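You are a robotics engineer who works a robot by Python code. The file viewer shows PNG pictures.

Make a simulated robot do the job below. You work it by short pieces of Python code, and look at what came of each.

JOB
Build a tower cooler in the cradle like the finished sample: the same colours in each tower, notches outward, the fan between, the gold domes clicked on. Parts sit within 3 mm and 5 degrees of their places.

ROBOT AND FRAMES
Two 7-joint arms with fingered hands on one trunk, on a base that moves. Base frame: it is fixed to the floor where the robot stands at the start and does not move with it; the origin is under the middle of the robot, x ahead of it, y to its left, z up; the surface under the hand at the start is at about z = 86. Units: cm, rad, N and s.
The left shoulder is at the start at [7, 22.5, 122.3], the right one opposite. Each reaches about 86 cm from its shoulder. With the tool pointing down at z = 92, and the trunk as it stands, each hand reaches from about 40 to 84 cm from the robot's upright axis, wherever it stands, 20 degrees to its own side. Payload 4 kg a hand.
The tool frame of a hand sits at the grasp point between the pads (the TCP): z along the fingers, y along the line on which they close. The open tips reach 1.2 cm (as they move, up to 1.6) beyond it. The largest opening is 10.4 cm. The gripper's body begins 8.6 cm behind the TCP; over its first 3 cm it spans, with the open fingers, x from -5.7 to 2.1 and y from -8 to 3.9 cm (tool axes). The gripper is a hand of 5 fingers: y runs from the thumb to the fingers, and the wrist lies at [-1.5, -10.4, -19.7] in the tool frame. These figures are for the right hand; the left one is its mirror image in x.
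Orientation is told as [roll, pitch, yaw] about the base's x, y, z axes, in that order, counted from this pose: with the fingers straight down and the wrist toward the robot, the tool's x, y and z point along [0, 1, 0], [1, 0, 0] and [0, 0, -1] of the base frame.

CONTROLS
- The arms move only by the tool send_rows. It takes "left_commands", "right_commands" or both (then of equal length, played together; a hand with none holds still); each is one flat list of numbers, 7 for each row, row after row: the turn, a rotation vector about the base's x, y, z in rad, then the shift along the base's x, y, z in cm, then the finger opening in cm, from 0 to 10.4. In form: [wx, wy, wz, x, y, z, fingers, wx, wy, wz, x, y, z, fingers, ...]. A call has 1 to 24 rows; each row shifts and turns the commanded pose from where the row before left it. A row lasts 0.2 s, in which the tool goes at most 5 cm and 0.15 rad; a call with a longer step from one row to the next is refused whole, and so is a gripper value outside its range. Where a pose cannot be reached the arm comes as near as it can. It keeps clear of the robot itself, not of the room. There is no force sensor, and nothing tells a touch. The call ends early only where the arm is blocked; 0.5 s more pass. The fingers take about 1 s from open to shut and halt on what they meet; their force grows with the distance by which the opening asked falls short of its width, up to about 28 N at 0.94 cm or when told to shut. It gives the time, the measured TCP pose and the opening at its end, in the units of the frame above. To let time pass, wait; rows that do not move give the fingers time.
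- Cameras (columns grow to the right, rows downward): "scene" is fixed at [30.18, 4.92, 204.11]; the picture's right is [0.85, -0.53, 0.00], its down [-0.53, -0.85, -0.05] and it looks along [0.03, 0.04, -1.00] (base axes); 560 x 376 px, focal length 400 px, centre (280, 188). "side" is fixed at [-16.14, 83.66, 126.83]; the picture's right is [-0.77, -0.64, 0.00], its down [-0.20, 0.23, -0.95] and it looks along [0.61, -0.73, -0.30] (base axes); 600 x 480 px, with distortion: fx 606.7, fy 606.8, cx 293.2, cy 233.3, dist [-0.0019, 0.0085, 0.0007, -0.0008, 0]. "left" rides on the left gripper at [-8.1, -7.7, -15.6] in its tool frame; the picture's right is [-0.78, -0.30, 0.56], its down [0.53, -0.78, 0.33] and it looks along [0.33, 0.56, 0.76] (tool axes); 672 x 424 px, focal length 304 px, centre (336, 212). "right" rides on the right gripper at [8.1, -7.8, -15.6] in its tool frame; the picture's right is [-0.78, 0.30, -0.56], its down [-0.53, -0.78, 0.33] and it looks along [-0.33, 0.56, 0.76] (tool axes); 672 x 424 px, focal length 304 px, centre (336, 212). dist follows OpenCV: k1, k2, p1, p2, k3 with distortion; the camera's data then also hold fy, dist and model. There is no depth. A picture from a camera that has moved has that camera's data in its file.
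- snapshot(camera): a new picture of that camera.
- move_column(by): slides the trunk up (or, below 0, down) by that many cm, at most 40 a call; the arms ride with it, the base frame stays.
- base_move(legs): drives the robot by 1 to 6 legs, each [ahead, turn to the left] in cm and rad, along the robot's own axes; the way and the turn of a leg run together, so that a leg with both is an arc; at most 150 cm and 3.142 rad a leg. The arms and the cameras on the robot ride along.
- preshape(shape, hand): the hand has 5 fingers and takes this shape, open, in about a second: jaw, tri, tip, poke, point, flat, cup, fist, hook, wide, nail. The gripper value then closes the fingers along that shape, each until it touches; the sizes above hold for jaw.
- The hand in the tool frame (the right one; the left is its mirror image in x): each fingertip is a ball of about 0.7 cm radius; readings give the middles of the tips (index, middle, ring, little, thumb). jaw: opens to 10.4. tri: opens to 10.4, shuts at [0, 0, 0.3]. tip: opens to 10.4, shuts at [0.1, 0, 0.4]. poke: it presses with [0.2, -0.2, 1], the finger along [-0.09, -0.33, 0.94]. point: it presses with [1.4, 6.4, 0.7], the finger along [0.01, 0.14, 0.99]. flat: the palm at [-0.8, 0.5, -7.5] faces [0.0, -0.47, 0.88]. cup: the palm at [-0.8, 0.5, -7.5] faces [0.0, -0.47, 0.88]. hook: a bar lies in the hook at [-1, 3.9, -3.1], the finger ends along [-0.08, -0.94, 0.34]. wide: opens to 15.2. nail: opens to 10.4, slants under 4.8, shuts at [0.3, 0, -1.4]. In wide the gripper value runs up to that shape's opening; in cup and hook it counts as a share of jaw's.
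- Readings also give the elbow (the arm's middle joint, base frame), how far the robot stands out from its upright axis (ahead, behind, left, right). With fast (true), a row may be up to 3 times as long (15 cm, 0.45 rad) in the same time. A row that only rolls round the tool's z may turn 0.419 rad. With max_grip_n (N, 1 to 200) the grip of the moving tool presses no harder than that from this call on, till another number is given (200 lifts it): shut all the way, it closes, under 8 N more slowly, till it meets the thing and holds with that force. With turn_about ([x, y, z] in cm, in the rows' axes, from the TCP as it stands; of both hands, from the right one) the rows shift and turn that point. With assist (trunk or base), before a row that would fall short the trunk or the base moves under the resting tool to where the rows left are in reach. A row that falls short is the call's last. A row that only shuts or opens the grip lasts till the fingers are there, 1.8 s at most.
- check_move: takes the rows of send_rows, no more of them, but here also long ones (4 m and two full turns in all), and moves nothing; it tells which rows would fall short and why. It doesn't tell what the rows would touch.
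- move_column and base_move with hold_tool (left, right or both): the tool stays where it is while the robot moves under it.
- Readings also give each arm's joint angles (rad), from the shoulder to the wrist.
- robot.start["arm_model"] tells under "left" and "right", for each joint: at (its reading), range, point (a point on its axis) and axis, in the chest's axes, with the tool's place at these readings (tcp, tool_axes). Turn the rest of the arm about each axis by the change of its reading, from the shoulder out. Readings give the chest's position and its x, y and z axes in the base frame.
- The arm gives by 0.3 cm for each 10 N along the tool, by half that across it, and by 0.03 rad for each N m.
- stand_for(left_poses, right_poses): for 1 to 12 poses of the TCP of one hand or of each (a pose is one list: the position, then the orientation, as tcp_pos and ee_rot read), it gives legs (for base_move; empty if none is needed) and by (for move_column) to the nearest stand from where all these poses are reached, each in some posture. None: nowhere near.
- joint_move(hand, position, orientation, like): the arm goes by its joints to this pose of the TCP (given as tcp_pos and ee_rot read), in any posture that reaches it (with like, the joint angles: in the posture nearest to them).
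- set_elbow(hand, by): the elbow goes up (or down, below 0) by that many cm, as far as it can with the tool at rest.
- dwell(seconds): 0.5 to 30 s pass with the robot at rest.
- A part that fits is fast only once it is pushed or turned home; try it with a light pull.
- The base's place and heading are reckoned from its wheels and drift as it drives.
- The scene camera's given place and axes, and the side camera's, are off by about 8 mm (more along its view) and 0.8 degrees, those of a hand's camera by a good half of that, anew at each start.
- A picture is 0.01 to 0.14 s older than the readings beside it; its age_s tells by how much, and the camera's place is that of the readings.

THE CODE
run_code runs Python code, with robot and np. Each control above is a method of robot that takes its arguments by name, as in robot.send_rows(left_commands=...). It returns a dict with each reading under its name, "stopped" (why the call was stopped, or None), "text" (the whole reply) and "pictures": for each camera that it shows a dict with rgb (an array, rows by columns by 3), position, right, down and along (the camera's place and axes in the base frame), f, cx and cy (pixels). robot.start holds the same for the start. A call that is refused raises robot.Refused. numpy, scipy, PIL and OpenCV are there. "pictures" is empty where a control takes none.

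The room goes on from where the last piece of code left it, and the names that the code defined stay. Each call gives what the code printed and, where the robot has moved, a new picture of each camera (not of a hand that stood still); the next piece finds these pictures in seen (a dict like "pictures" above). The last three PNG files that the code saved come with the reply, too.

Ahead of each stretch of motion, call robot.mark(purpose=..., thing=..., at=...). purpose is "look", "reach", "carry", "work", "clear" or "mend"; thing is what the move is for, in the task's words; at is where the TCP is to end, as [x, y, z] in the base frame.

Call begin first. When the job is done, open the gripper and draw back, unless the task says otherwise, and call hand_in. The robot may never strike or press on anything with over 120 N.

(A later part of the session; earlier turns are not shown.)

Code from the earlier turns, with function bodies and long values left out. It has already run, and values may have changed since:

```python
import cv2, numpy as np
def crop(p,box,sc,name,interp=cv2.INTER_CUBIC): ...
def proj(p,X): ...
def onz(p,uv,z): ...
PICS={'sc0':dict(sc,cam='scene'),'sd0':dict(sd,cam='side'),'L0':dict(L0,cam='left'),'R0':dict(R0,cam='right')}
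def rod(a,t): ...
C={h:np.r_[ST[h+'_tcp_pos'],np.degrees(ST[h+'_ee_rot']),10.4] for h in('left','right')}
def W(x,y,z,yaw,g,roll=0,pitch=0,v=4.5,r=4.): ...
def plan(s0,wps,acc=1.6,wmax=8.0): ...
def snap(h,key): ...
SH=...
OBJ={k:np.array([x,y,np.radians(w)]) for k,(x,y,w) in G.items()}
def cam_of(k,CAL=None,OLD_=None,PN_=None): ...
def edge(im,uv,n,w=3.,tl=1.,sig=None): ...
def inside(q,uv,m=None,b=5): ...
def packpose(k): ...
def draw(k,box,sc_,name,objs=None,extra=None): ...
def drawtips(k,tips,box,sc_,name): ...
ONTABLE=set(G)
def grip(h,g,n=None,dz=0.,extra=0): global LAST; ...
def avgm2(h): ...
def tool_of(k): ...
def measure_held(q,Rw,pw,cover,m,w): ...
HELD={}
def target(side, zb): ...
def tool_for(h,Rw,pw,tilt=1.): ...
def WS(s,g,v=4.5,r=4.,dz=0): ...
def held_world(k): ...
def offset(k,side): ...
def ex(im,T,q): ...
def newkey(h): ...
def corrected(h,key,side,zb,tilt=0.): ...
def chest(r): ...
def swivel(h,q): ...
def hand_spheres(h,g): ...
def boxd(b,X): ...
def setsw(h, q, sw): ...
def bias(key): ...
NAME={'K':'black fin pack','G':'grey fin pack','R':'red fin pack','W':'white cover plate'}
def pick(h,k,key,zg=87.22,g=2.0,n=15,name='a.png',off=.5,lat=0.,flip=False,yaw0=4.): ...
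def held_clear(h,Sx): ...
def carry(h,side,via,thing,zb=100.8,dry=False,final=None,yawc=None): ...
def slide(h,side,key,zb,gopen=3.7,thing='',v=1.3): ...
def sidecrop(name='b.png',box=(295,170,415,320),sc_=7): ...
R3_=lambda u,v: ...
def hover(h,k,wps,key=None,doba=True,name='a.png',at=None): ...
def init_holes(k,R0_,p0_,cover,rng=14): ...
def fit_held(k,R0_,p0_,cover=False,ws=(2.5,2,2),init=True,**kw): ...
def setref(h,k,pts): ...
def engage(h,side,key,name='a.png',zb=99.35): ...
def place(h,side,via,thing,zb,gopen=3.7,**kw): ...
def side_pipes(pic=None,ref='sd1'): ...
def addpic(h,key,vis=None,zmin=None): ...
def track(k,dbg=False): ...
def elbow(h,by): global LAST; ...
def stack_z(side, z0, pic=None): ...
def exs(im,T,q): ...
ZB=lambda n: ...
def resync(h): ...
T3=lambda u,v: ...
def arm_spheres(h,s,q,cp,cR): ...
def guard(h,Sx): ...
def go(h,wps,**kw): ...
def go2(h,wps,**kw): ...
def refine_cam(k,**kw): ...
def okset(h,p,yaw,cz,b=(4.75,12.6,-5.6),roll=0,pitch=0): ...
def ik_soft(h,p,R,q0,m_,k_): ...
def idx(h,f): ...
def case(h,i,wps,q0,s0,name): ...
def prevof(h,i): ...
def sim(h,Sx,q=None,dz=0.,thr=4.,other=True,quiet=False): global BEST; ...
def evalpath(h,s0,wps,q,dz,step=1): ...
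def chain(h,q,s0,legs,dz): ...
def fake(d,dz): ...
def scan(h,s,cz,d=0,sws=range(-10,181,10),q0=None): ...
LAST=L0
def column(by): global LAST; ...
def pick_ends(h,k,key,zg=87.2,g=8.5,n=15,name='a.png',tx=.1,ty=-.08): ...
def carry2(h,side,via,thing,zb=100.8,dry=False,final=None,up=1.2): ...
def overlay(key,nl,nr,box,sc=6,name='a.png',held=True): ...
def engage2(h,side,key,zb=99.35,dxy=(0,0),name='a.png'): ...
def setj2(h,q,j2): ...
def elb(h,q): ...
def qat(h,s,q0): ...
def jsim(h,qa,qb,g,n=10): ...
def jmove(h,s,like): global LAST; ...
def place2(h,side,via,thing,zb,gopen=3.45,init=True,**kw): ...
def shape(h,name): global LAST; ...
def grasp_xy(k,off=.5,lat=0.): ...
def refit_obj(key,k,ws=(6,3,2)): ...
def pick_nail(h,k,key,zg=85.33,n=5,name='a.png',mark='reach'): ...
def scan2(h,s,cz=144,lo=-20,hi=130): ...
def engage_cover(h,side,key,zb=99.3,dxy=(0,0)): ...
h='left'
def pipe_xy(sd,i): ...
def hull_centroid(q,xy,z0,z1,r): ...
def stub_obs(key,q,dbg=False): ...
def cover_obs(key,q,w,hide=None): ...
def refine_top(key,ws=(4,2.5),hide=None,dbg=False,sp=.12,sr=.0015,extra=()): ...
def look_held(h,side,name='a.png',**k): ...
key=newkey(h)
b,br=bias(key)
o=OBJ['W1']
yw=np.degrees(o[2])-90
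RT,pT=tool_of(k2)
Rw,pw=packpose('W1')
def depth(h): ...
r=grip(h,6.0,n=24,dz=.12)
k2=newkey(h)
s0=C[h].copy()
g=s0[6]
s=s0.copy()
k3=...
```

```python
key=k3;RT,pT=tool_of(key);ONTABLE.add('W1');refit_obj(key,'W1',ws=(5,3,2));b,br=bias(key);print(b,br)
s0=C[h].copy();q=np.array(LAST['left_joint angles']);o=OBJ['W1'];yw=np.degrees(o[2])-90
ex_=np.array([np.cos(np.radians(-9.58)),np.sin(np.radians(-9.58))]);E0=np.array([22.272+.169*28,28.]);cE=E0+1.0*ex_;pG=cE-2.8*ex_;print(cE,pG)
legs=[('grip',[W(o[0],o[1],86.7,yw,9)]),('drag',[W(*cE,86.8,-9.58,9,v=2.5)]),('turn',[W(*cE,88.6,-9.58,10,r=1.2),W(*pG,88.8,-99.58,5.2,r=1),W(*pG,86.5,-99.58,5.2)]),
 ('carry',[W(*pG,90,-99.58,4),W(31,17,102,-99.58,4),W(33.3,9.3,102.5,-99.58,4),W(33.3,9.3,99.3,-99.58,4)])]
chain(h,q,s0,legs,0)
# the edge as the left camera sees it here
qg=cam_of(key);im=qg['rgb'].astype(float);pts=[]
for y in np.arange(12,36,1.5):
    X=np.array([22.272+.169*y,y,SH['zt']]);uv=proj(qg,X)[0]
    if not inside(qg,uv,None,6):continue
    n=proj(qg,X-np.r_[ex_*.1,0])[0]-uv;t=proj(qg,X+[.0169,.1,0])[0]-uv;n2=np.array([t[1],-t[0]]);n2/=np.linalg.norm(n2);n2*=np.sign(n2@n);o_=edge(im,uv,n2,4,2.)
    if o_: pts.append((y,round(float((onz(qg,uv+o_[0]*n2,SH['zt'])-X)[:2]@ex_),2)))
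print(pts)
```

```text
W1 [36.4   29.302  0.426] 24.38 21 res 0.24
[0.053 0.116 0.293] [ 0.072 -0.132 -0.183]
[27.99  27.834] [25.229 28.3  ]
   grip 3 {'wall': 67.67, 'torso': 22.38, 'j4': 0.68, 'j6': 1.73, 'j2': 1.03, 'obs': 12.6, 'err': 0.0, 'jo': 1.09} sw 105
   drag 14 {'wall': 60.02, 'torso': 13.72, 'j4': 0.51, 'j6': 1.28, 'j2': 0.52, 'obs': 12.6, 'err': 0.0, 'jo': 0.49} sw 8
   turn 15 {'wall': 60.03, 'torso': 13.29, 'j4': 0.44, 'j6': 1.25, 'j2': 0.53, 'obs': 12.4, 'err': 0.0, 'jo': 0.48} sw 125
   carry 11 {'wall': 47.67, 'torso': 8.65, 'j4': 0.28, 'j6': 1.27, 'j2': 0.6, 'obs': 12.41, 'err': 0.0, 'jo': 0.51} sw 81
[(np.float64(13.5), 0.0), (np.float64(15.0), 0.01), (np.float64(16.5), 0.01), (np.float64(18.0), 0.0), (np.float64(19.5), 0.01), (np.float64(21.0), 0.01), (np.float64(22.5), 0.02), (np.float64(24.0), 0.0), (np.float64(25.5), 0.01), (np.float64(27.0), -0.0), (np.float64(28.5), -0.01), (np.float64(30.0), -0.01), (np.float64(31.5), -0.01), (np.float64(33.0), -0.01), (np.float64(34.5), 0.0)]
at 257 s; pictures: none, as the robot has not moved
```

```python
robot.mark(purpose='mend',thing=NAME['W'],at=[float(cE[0]),float(cE[1]),87.])
s=np.r_[o[:2]-b[:2],86.6,0,.2,yw-br[2]]
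r=go2(h,[WS(s,10.3,v=1.0,dz=1.15,r=.1),WS(s,10.3,v=.45)],tail=8.6,n=6,acc=.7);print(r[h+'_fingertips'])
ONTABLE.discard('W1');k2=newkey(h);addpic(h,k2);RT,pT=tool_of(k2);Rw,pw=packpose('W1');print(pT,RT.T@(pw-pT))
fit_held(k2,RT.T@Rw,RT.T@(pw-pT),cover=True,sz=.1,st=1.,name='a.png',ws=(4,2.5,2),box=(252,160,442,400),init=False,sc_=6);depth(h)
```

```text
t 261.2 stop None left tcp [36.55, 29.23, 87.11] [  0.23  -0.4  -65.6 ] w 9.44 elbow [23.8, 60.6, 126.77] wall 105.9 chest 144.12 err [0.2  0.04 0.51]
[[-0.88, 5.24, 0.38], [0.84, 5.51, 0.41], [2.47, -0.81, -5.63], [3.73, -0.81, -6.16], [0.04, -5.41, 0.31]]
[36.546 29.217 87.113] [-0.101 -0.146  1.205]
  held: n 63 holes 3 res 0.12 pos [-0.076 -0.034  1.229] rot change [0.25 0.37 0.34] up [-0.004  0.011 -1.   ] u [ 1.     0.006 -0.004] hole dr [np.float64(-0.25), np.float64(-0.26), np.float64(-0.28)]
  tips over top [0.36 0.32 0.3 ] off edge [0.45 0.71 0.57]
at 261 s; pictures: scene, left, side, a.png
```

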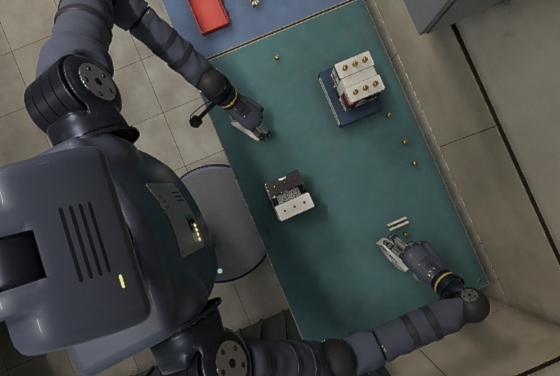

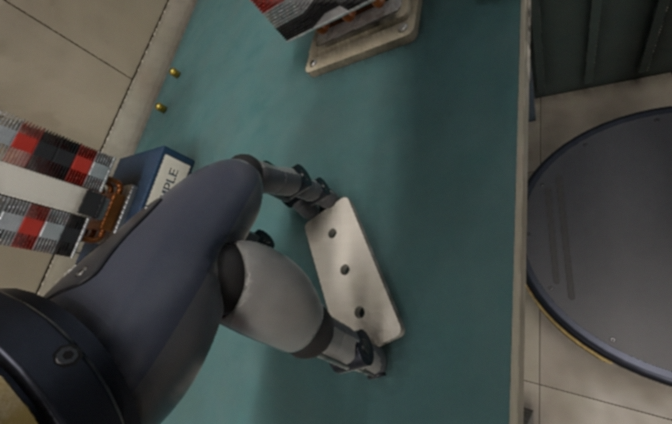

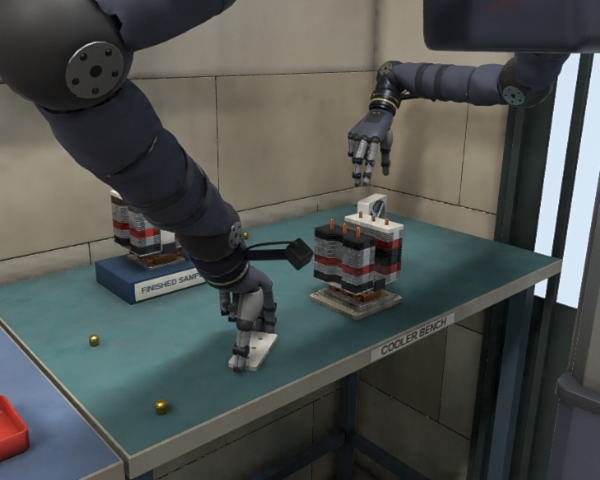

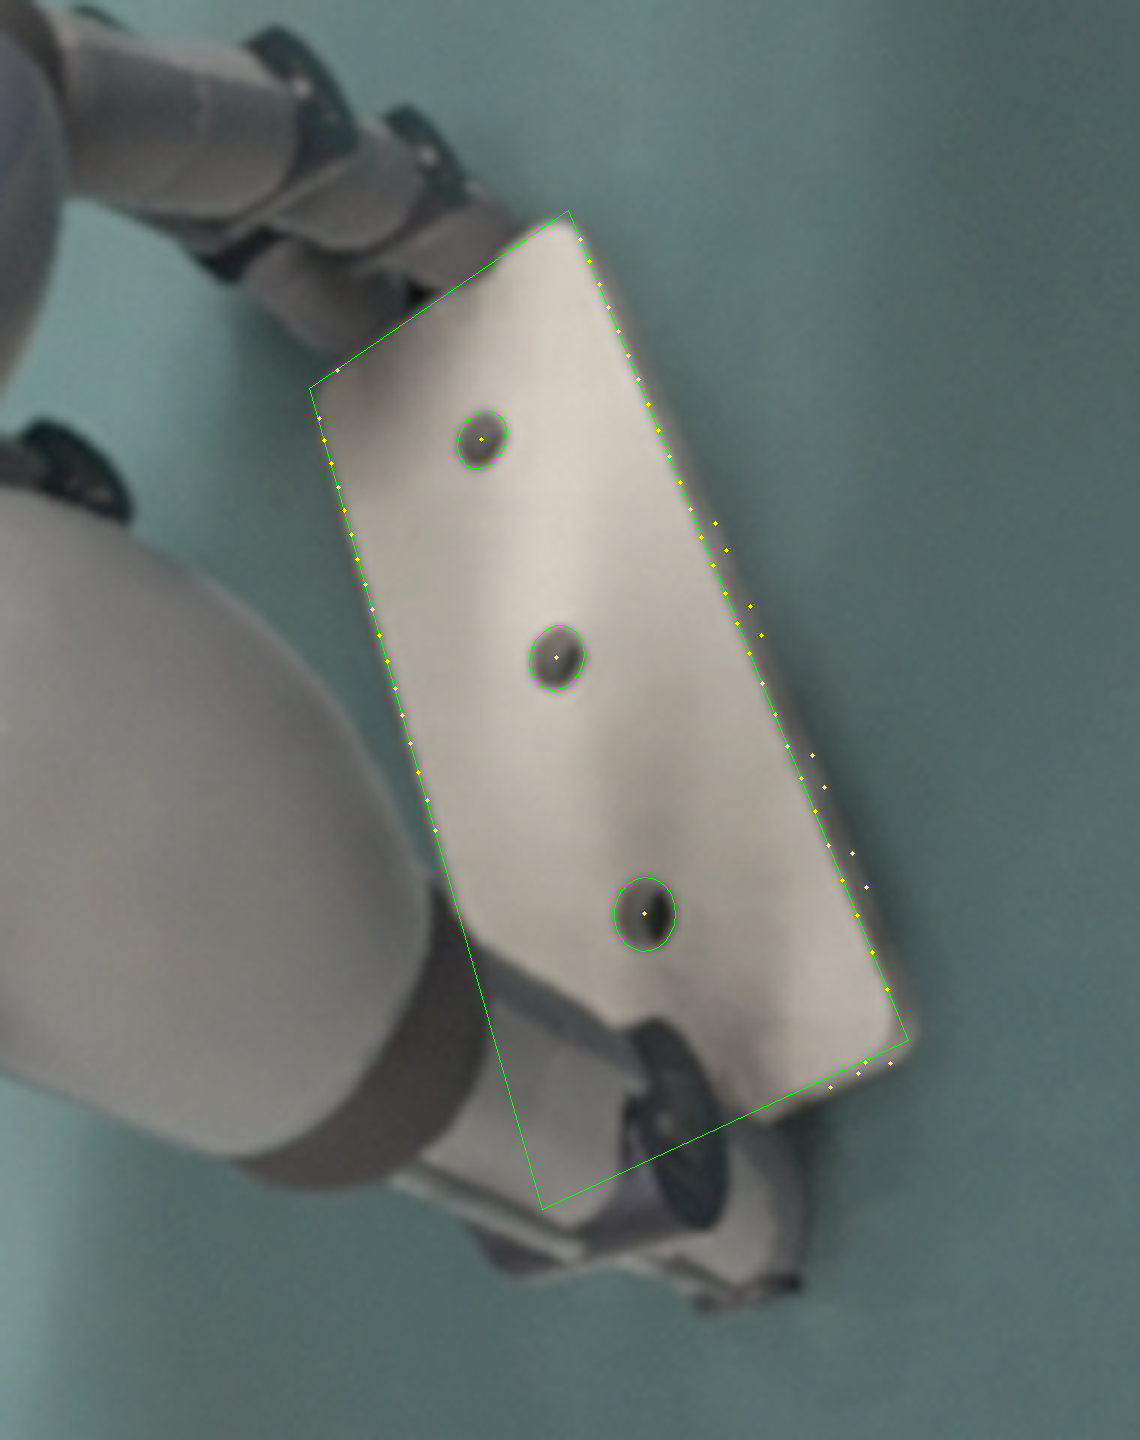

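```python
s0=C[h].copy();g=s0[6];p1=cE+2.0*ex_-[.1,.1]
go(h,[W(p1[0],p1[1],86.66,-9.4,g,pitch=.2,v=3.2)],acc=1.0)
k2=newkey(h);addpic(h,k2);fit_held(k2,*HELD[h],sz=.2,st=2.,name='a.png',ws=(5,3,2),box=(252,160,442,400),init=False,sc_=6);depth(h)
Rw,pw=held_world(k2);print(pw,np.degrees(np.arctan2(Rw[1,0],Rw[0,0])),'inside edge',(pw[:2]-E0)@ex_)
```

```text
t 264.1 stop None left tcp [30.14, 27.28, 87.1] [ 0.46 -0.63 -9.63] w 9.43 elbow [1.3, 52.55, 119.05] wall 94.5 chest 143.97 err [ 0.28 -0.12  0.44]
  held: n 79 holes 3 res 0.14 pos [-0.03   0.034  1.247] rot change [ 0.15 -0.01  1.25] up [-0.005  0.014 -1.   ] u [ 1.     0.028 -0.004] hole dr [np.float64(-0.43), np.float64(-0.43), np.float64(-0.46)]
  tips over top [0.39 0.38 0.26] off edge [0.4  0.66 0.52]
[30.148 27.373 85.836] 78.69950584179948 inside edge 3.204994310133698
at 264 s; pictures: scene, left, side, a.png
```

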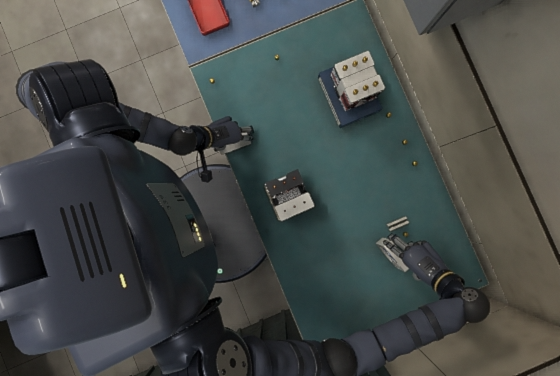

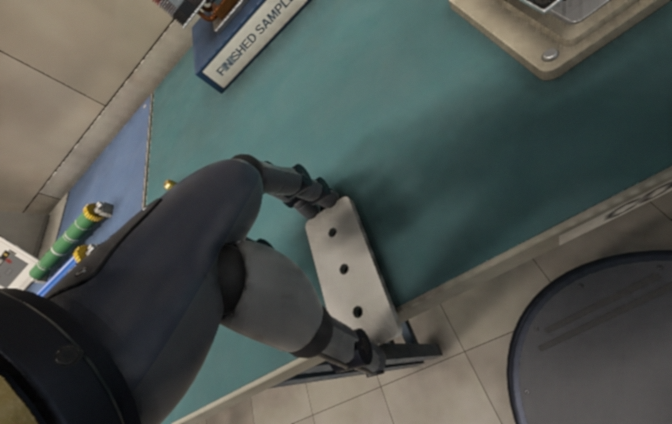

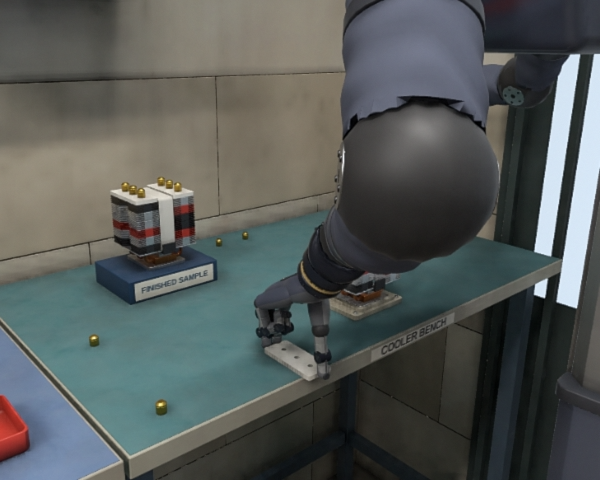

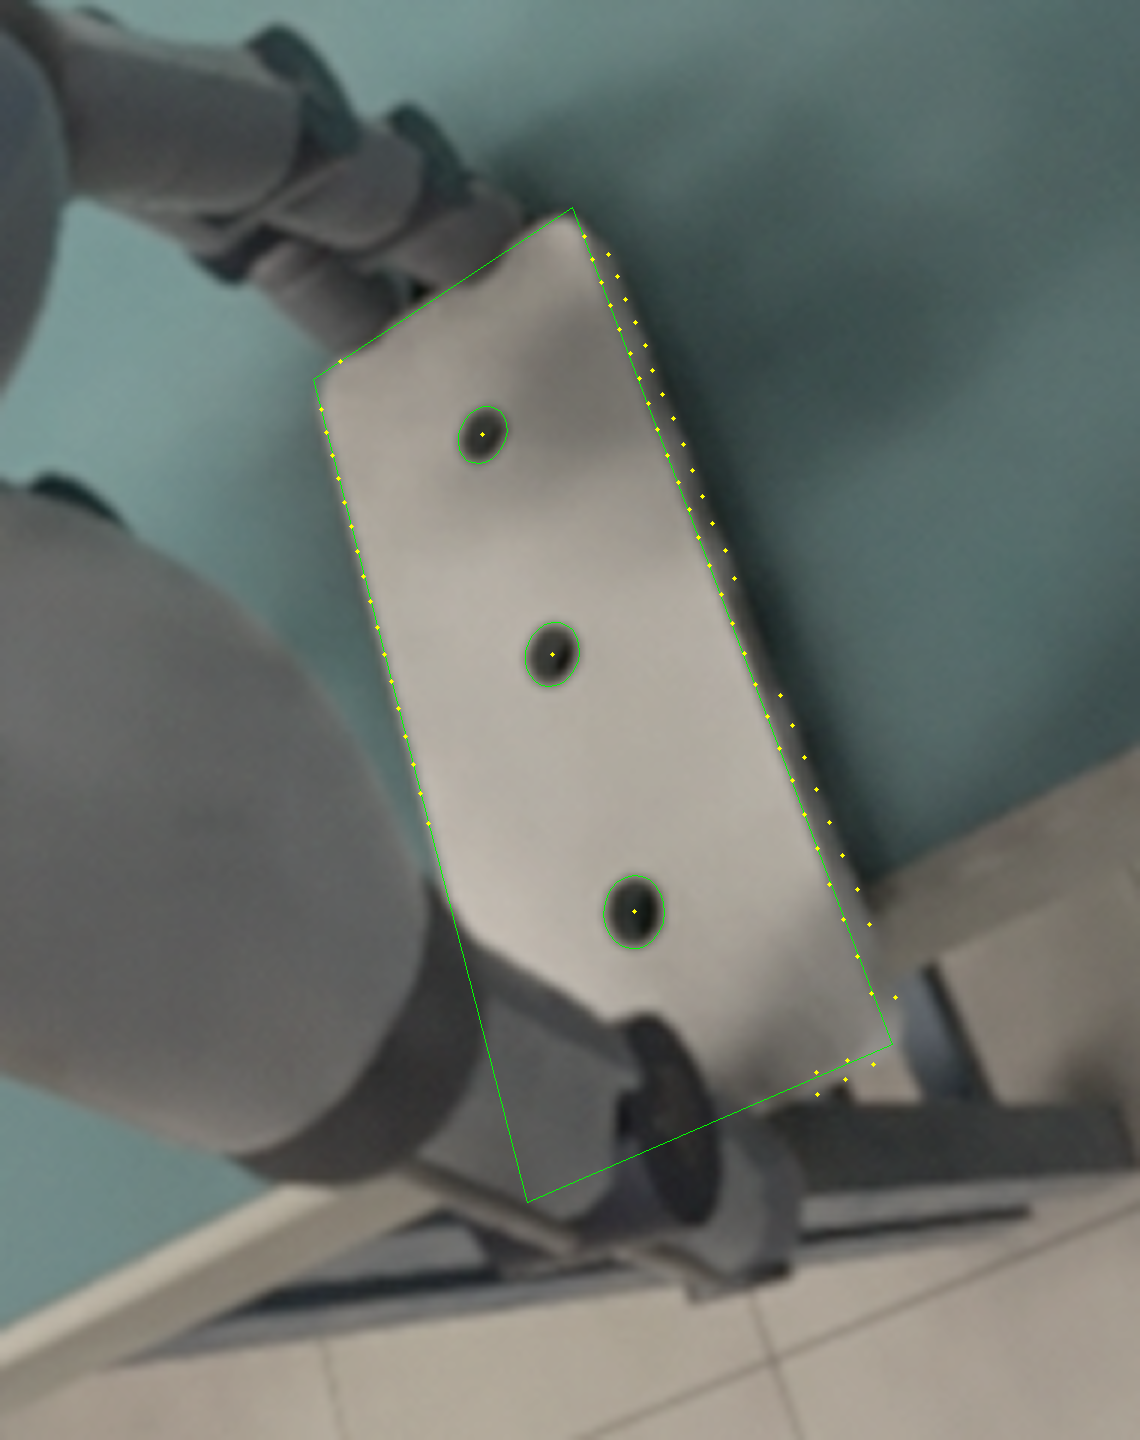

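```python
s=C[h].copy();s[:2]-=2.13*ex_;s[5]+=1.2
go(h,[WS(s,g,v=.8)],acc=.6)
k2=newkey(h);addpic(h,k2);fit_held(k2,*HELD[h],sz=.2,st=2.,name='a.png',ws=(5,3,2),box=(252,160,442,400),init=False,sc_=6);depth(h)
Rw,pw=held_world(k2);ins=(pw[:2]-E0)@ex_;print(pw,np.degrees(np.arctan2(Rw[1,0],Rw[0,0])),'inside edge',ins)
OBJ['W1']=np.array([pw[0],pw[1],np.arctan2(Rw[1,0],Rw[0,0])]);ONTABLE.add('W1')
if .8<ins<1.3 and abs(HELD[h][1][2]-1.25)<.25:
    s0=C[h].copy();pG=pw[:2]-2.8*ex_;ywG=np.degrees(OBJ['W1'][2])-180
    wps=[W(s0[0],s0[1],s0[2]+.15,s0[5],10.2,v=.7,r=.1),W(s0[0],s0[1],88.3,s0[5],10.2,v=1.5,r=.8),W(*pG,88.5,ywG,5.3)]
    sim(h,plan(s0,wps));go(h,wps)
    key=newkey(h);addpic(h,key);refit_obj(key,'W1',ws=(4,3,2));draw(key,(220,150,500,420),5,'b.png',objs=['W1']);print(bias(key),LAST['left_fingertips'],'inside',(OBJ['W1'][:2]-E0)@ex_)
```

```text
t 265.4 stop None left tcp [27.99, 27.72, 87.06] [ 0.17 -0.4  -8.31] w 9.42 elbow [-0.4, 52.05, 120.1] wall 93.8 chest 143.97 err [ 0.23 -0.04  0.4 ]
  held: n 79 holes 3 res 0.18 pos [-0.109  0.025  1.228] rot change [ 0.07  0.06 -0.67] up [-0.005  0.015 -1.   ] u [ 1.     0.016 -0.005] hole dr [np.float64(-0.46), np.float64(-0.44), np.float64(-0.19)]
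  tips over top [0.38 0.36 0.26] off edge [0.4  0.68 0.55]
[28.111 27.618 86.037] 80.81668686464893 inside edge 1.1546990657021694
  sim left 17 rows ikerr 0.001 sw 125 elbow [ 29.  60. 130.] q2 1.02 near limits {} {'table/hand': (-0.5, 1)}
 t 269.2 stop None left tcp [25.41, 28.23, 88.77] [  0.46  -0.23 -99.29] w 5.03 elbow [28.71, 60.49, 130.39] wall 106.5 chest 143.97 err [0.06 0.15 0.27]
Traceback (most recent call last):
  File "code134", line 10, in <module>
    key=newkey(h);addpic(h,key);refit_obj(key,'W1',ws=(4,3,2));draw(key,(220,150,500,420),5,'b.png',objs=['W1']);print(bias(key),LAST['left_fingertips'],'inside',(OBJ['W1'][:2]-E0)@ex_)
                                ~~~~~~~~~^^^^^^^^^^^^^^^^^^^^^
  File "code102", line 11, in refit_obj
    OBJ[k]=least_squares(rr,OBJ[k],loss='soft_l1').x
           ~~~~~~~~~~~~~^^^^^^^^^^^^^^^^^^^^^^^^^^
  File "code102", line 10, in rr
    def rr(x): return((proj(q,np.r_[x[:2],SH['zt']]+Lc@rod([0,0,1.],x[2]).T)-uv)*n).sum(1)/sg
                                                    ~~^~~~~~~~~~~~~~~~~~~~~
ValueError: matmul: Input operand 1 has a mismatch in its core dimension 0, with gufunc signature (n?,k),(k,m?)->(n?,m?) (size 3 is different from 0)
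at 269 s; pictures: scene, left, side, a.png
```

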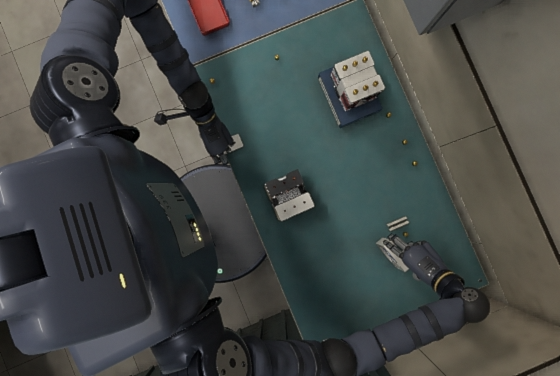

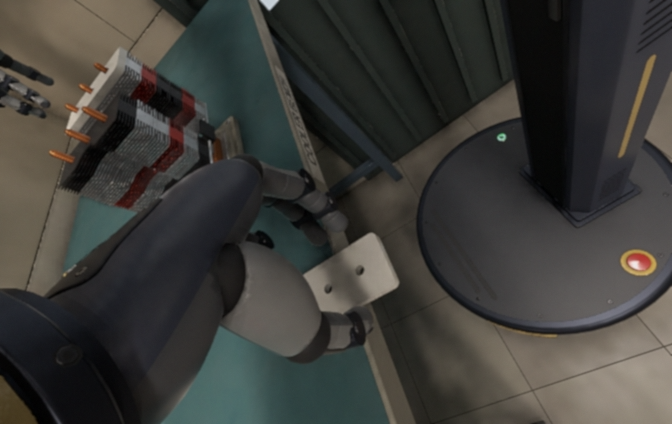

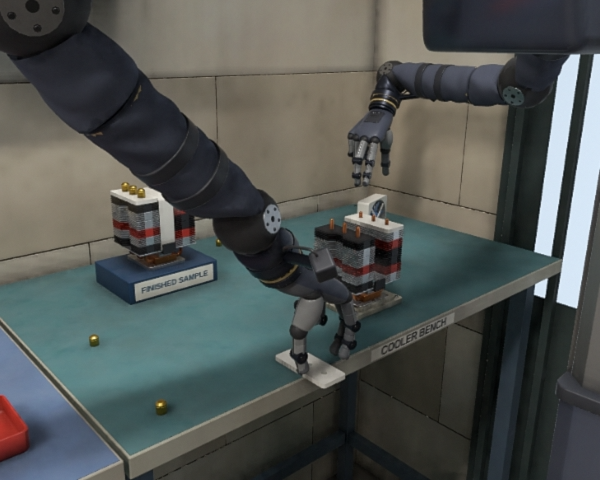

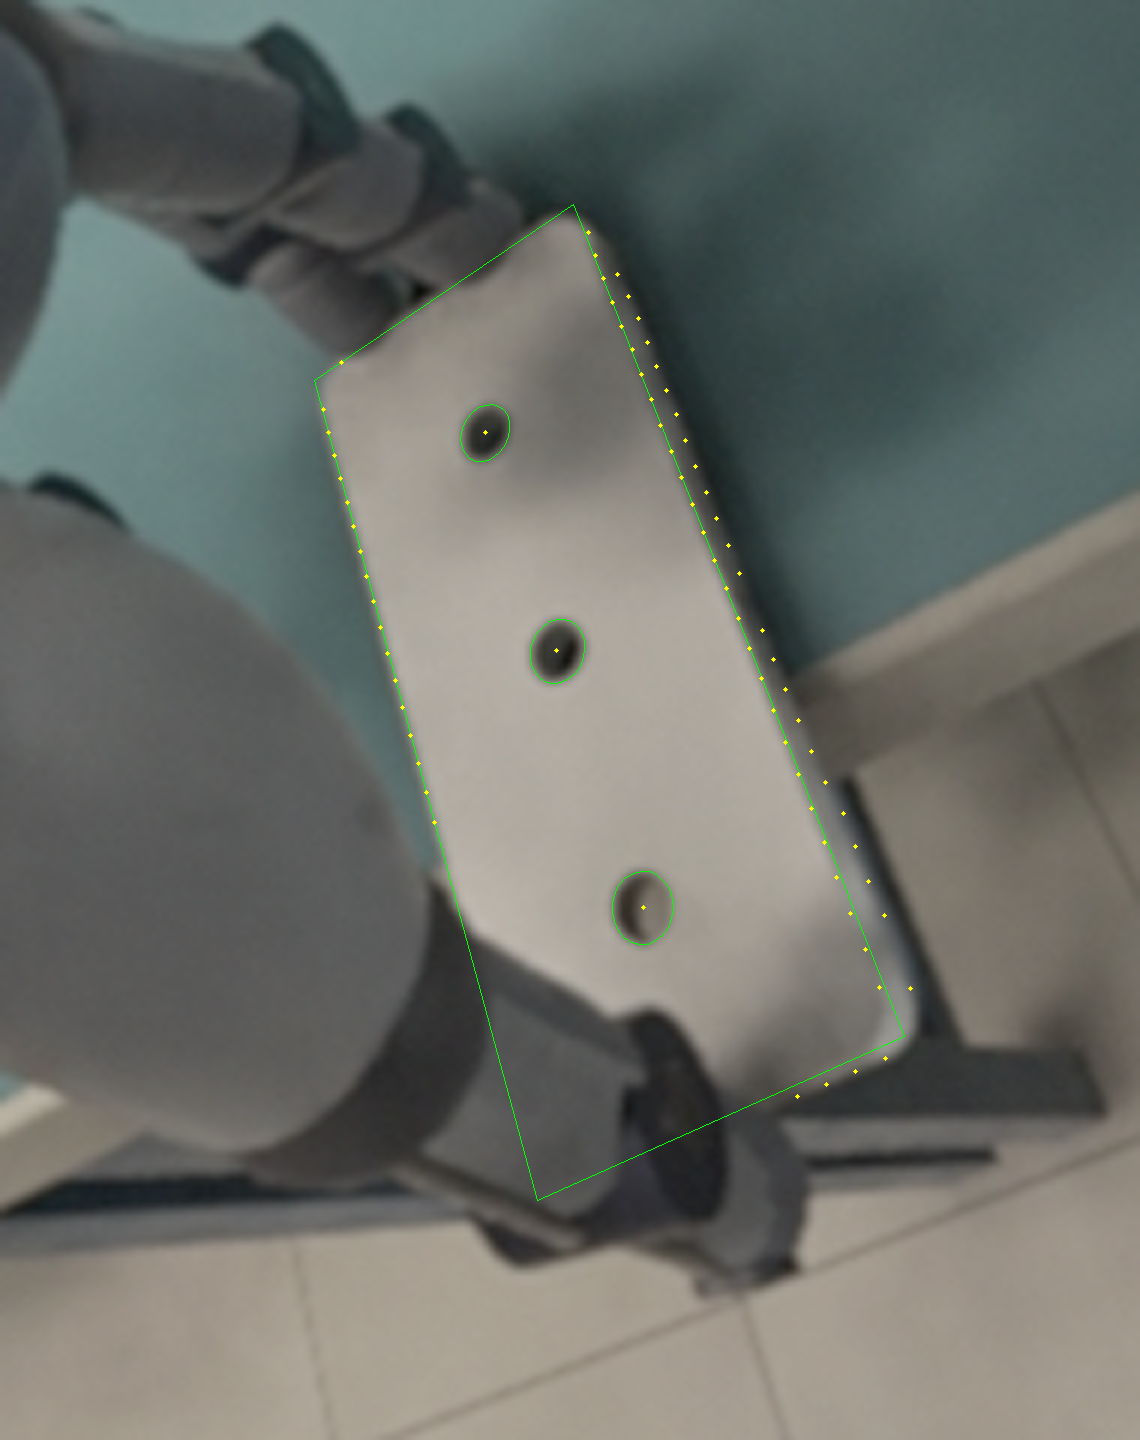

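```python
RT,pT=tool_of(key);Rw,pw=packpose('W1')
if (RT.T@Rw)[1,0]<0: Rw=Rw@rod([0,0,1.],np.pi)
fit_held(key,RT.T@Rw,RT.T@(pw-pT),cover=True,sz=.08,st=.6,name='b.png',ws=(4,3,2),box=(260,190,430,350),sc_=7)
Rw,pw=held_world(key);ins=(pw[:2]-E0)@ex_;ps=np.degrees(np.arctan2(Rw[1,0],Rw[0,0]));print(pw,ps,ins,bias(key),LAST['left_fingertips'])
b,br=bias(key);al=Rw[:2,1]*np.sign(Rw[:2,1]@ex_);pG=pw[:2]-al*(ins+1.87);s=np.r_[pG-b[:2],86.66-b[2],0,0,ps-br[2]];print(s)
if .8<ins<1.4 and abs(ps+99)<4:
    r=go2(h,[WS(s,5.3,v=.8,dz=1.4,r=.3),WS(s,5.3,v=.6)],tail=3.0,n=10,acc=.7);print(r[h+'_fingertips'])
    k2=newkey(h);addpic(h,k2);RT,pT=tool_of(k2);print(pT,RT.T@(pw-pT));ONTABLE.discard('W1')
    fit_held(k2,RT.T@Rw,RT.T@(pw-pT),cover=True,sz=.15,st=1.5,name='a.png',ws=(5,3,2),box=(260,190,430,350),init=False,sc_=7)
    t=np.array(LAST[h+'_fingertips'])[[0,1,4]];print(((t-HELD[h][1])@HELD[h][0]).round(2))
```

```text
Traceback (most recent call last):
  File "code135", line 3, in <module>
    fit_held(key,RT.T@Rw,RT.T@(pw-pT),cover=True,sz=.08,st=.6,name='b.png',ws=(4,3,2),box=(260,190,430,350),sc_=7)
    ~~~~~~~~^^^^^^^^^^^^^^^^^^^^^^^^^^^^^^^^^^^^^^^^^^^^^^^^^^^^^^^^^^^^^^^^^^^^^^^^^^^^^^^^^^^^^^^^^^^^^^^^^^^^^^
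  File "code39", line 15, in fit_held
    if init: R0_,p0_=init_holes(k,R0_,p0_,cover)
                     ~~~~~~~~~~^^^^^^^^^^^^^^^^^
  File "code39", line 8, in init_holes
    x,y=int(uv[i][0]),int(uv[i][1]);w=sc_[y-rng:y+rng+1,x-rng:x+rng+1];j=np.unravel_index(w.argmax(),w.shape);got.append((L_[i],np.array([x-rng+j[1]+.5,y-rng+j[0]+.5]),w.max()))
                                                                                          ~~~~~~~~^^
ValueError: attempt to get argmax of an empty sequence
at 269 s; pictures: none, as the robot has not moved
```

```python
OBJ['W1']=np.array([28.111,27.618,np.radians(80.82)])
RT,pT=tool_of(key);Rw,pw=packpose('W1')
if (RT.T@Rw)[1,0]<0: Rw=Rw@rod([0,0,1.],np.pi)
fit_held(key,RT.T@Rw,RT.T@(pw-pT),cover=True,sz=.08,st=.6,name='b.png',ws=(5,3,2),box=(260,190,430,350),sc_=7,init=False)
Rw,pw=held_world(key);ins=(pw[:2]-E0)@ex_;ps=np.degrees(np.arctan2(Rw[1,0],Rw[0,0]));print(pw,ps,ins,bias(key),LAST['left_fingertips'])
b,br=bias(key);al=Rw[:2,1]*np.sign(Rw[:2,1]@ex_);pG=pw[:2]-al*(ins+1.87);s=np.r_[pG-b[:2],86.66-b[2],0,0,ps-br[2]];print(s,C[h])
```

```text
held: n 39 holes 2 res 0.48 pos [2.468 0.123 2.835] rot change [ 0.13 -0.15  0.26] up [ 0.009  0.007 -1.   ] u [-0.005  1.     0.007] hole dr [np.float64(-0.09), np.float64(-0.18)]
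[27.872 27.858 85.862] -99.44179604890367 0.8790899842191067 (array([0.087, 0.303, 0.179]), array([-0.304, -0.351,  0.024])) [[-0.87, 3.22, 0.39], [0.93, 3.23, 0.38], [2.5, -0.7, -5.59], [3.57, -0.74, -6.27], [0.01, -3.17, 0.31]]
[ 25.072  28.006  86.481   0.      0.    -99.466] [ 25.35   28.084  88.5     0.      0.    -99.183   5.3  ]
at 269 s; pictures: b.png
```

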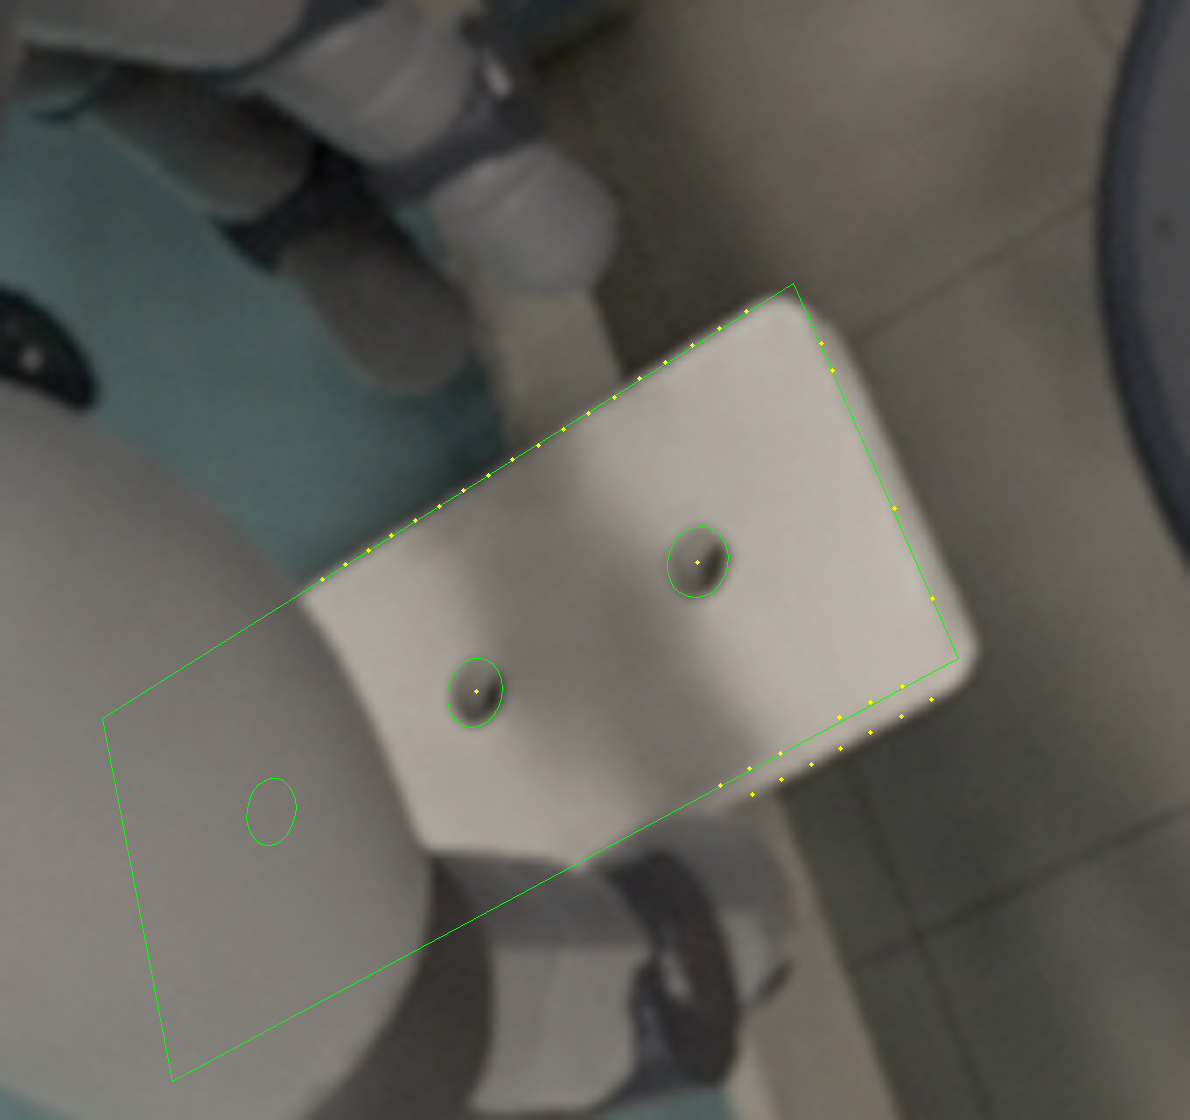

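```python
import inspect
robot.mark(purpose='reach',thing=NAME['W'],at=[float(v) for v in s[:3]])
go2(h,[WS(s,5.3,v=.8,dz=1.4,r=.3),WS(s,5.3,v=.6)],tail=3.0,n=10,acc=.7)
k2=newkey(h);addpic(h,k2);RT,pT=tool_of(k2);ONTABLE.discard('W1')
fit_held(k2,RT.T@Rw,RT.T@(pw-pT),cover=True,sz=.15,st=1.5,ws=(5,3,2),box=(260,190,430,350),init=False,sc_=7)
print(held_world(k2))
```

```text
t 271.4 stop None left tcp [25.24, 28.19, 86.57] [  0.4   -0.23 -99.52] w 3.76 elbow [28.99, 59.84, 129.14] wall 105.9 chest 143.97 err [0.17 0.18 0.09]
  held: n 39 holes 1 res 0.39 pos [ 2.69  -0.039  0.667] rot change [ 0.06 -0.68 -0.07] up [ 0.02   0.007 -1.   ] u [0.006 1.    0.007] hole dr [np.float64(-0.2)]
(array([[-0.163,  0.987,  0.014],
       [-0.987, -0.163, -0.006],
       [-0.003, -0.015,  1.   ]]), array([27.838, 27.802, 85.965]))
at 271 s; pictures: scene, left, side, a.png
```

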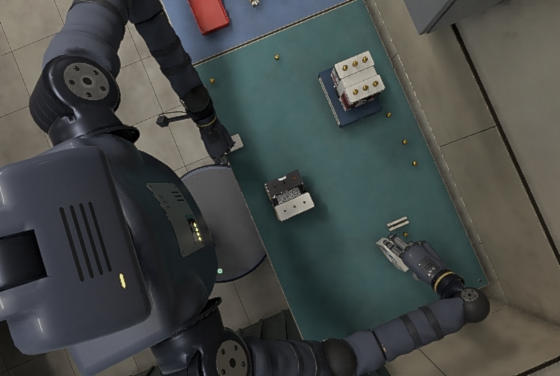

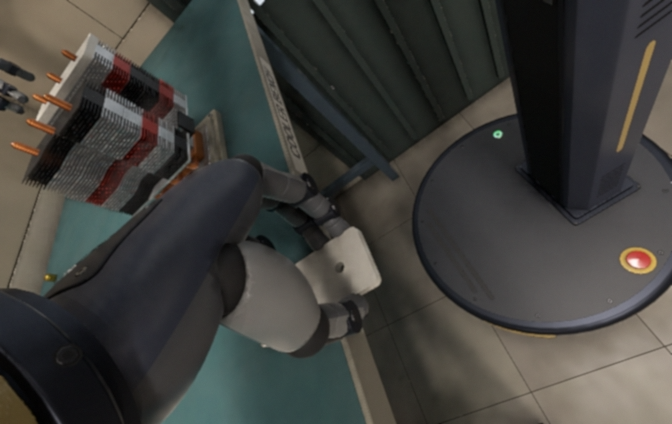

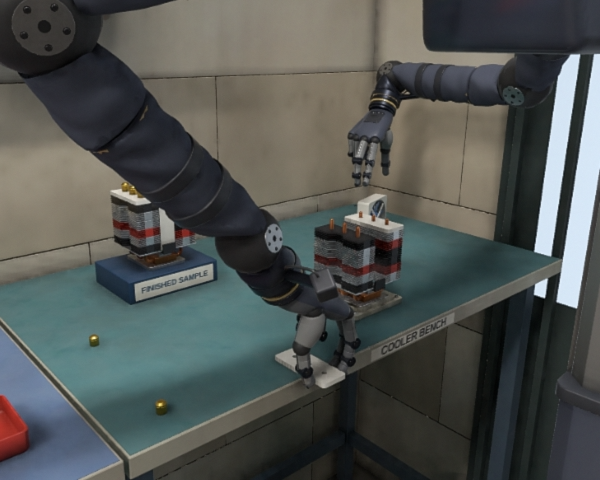

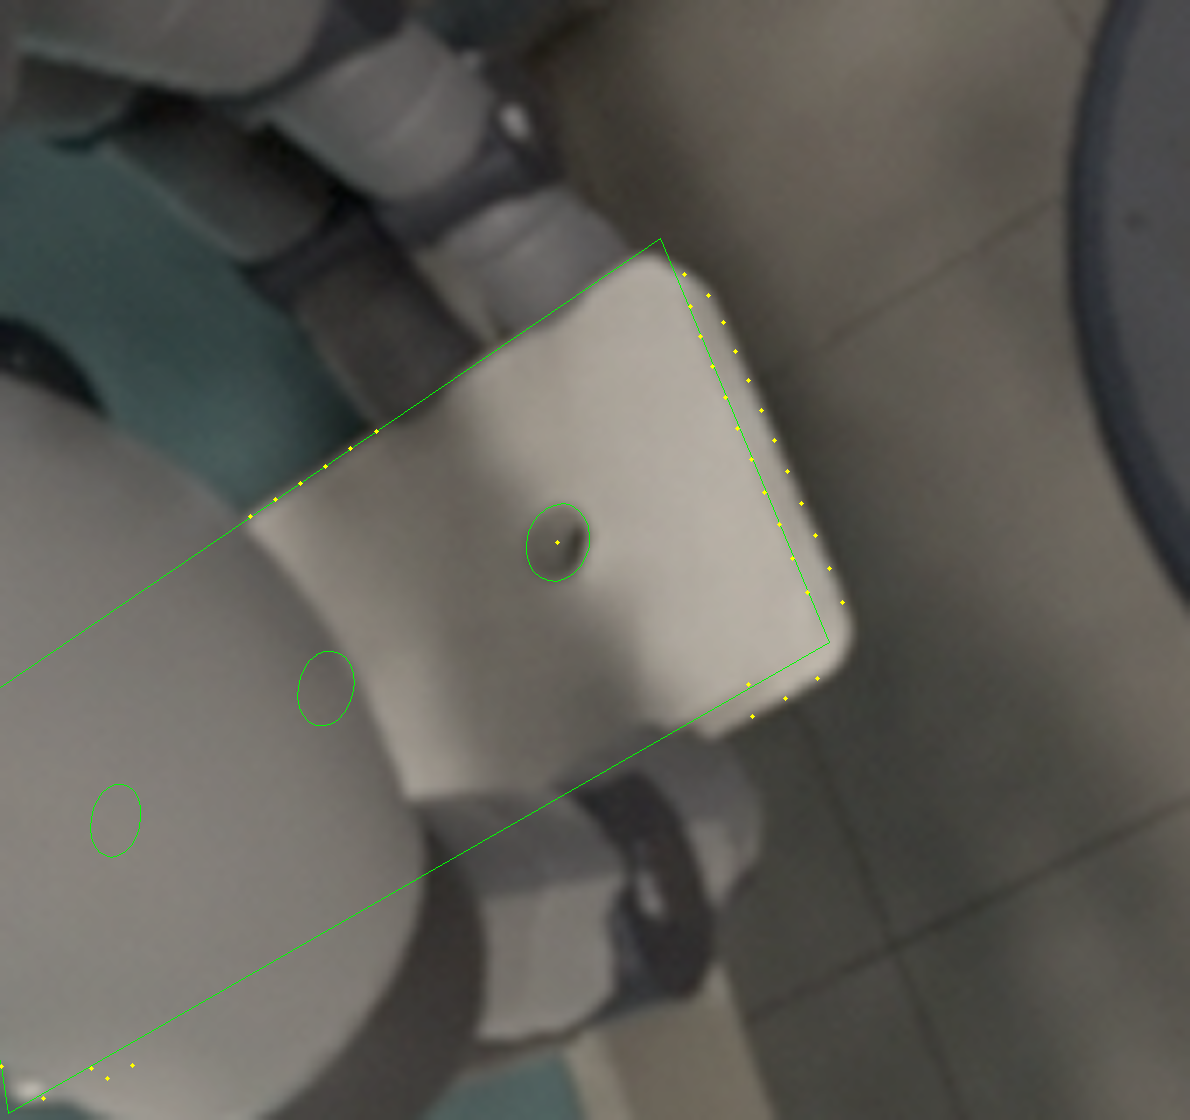

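```python
sT=tool_for(h,*target(1,100.75),tilt=1);print(sT, LAST['left_fingertips'])
robot.mark(purpose='carry',thing=NAME['W'],at=[float(v) for v in sT[:3]])
s0=C[h].copy();g=C[h][6]
s1=s0.copy();s1[2]+=1.2
s2=s0.copy();s2[:3]+=[1.8,-.8,2.6]
go(h,[WS(s1,g,v=.7,r=.6),WS(s2,g,v=1.2)],acc=.6)
k3=newkey(h);addpic(h,k3)
fit_held(k3,*HELD[h][:2],cover=True,sz=.3,st=4,ws=(5,3,2),box=(260,190,430,350),init=False,sc_=7)
print(held_world(k3))
```

```text
[ 33.452   9.186 101.364   1.137  -0.381 -99.805] [[-0.88, 2.6, 0.41], [0.77, 2.66, 0.47], [2.54, -0.74, -6.06], [3.58, -0.73, -6.7], [0.05, -2.37, 0.33]]
 t 272.9 stop None left tcp [26.7, 27.3, 89.26] [  0.4   -0.23 -99.52] w 3.66 elbow [30.9, 59.65, 131.18] wall 106.0 chest 144.05 err [-0.17  0.09  0.18]
  held: n 36 holes 1 res 0.28 pos [ 2.642 -0.061  0.751] rot change [ 0.27 -2.65  0.13] up [ 0.066  0.011 -0.998] u [0.003 1.    0.012] hole dr [np.float64(-0.14)]
(array([[-0.166,  0.984,  0.059],
       [-0.986, -0.165, -0.019],
       [-0.009, -0.061,  0.998]]), array([29.485, 26.961, 88.506]))
at 273 s; pictures: scene, left, side, a.png
```

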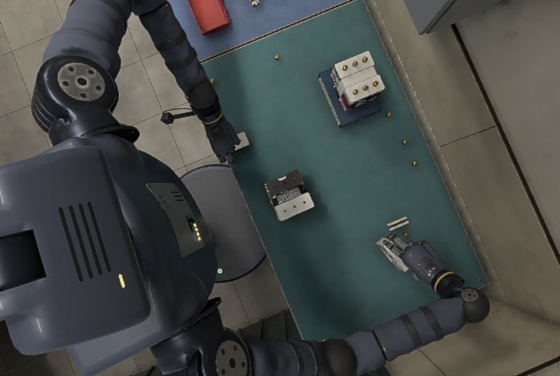

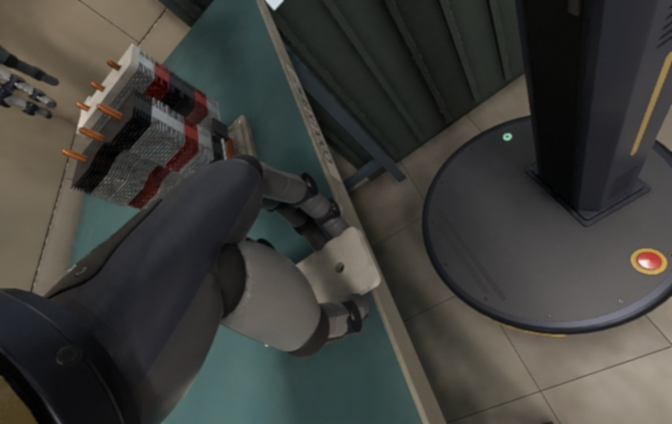

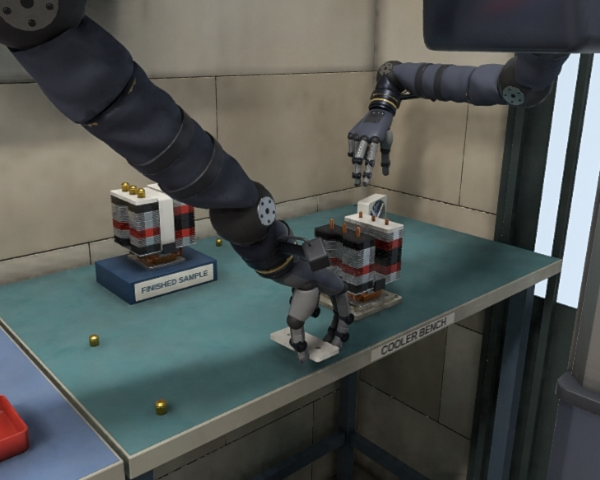

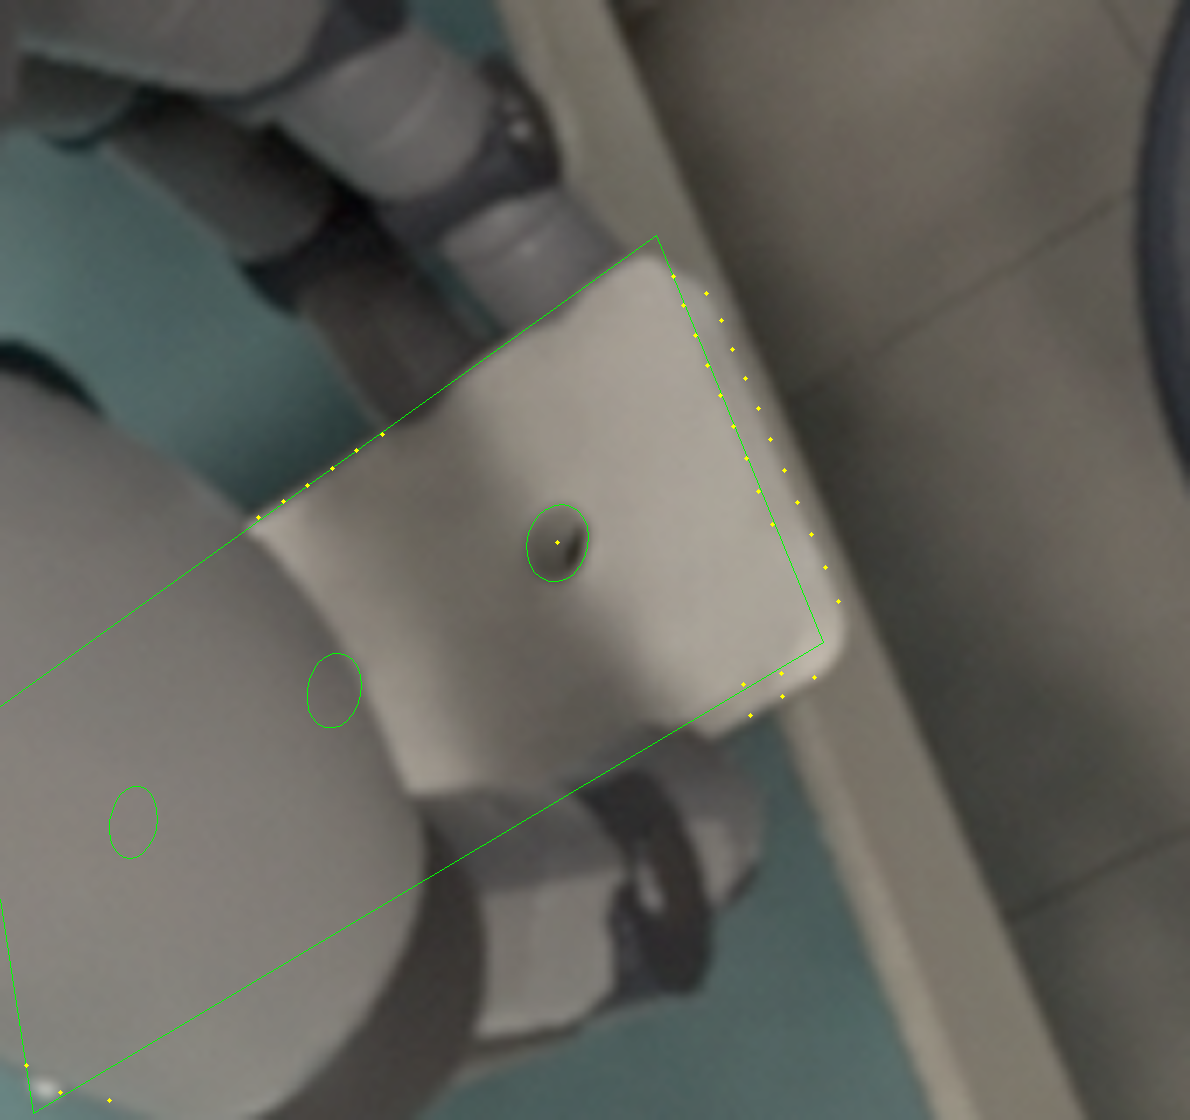

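```python
k4=newkey(h);snap(h,k4) if False else None
r=robot.snapshot(camera='left');print(r['text'][:200])
a=r['pictures']['left']['rgb'].astype(float);b=PICS[k3]['rgb'].astype(float)
from PIL import Image
Image.fromarray(np.clip(np.abs(a-b)[190:350,260:430]*6,0,255).astype(np.uint8)).resize((850,800)).save('d.png')
sT=tool_for(h,*target(1,100.9),tilt=1);print(sT)
sidecrop('s.png',(255,310,355,380),8)
```

```text
taken
[ 33.465   9.159 101.476   3.781  -0.654 -99.684]
at 273 s; pictures: d.png, s.png
```

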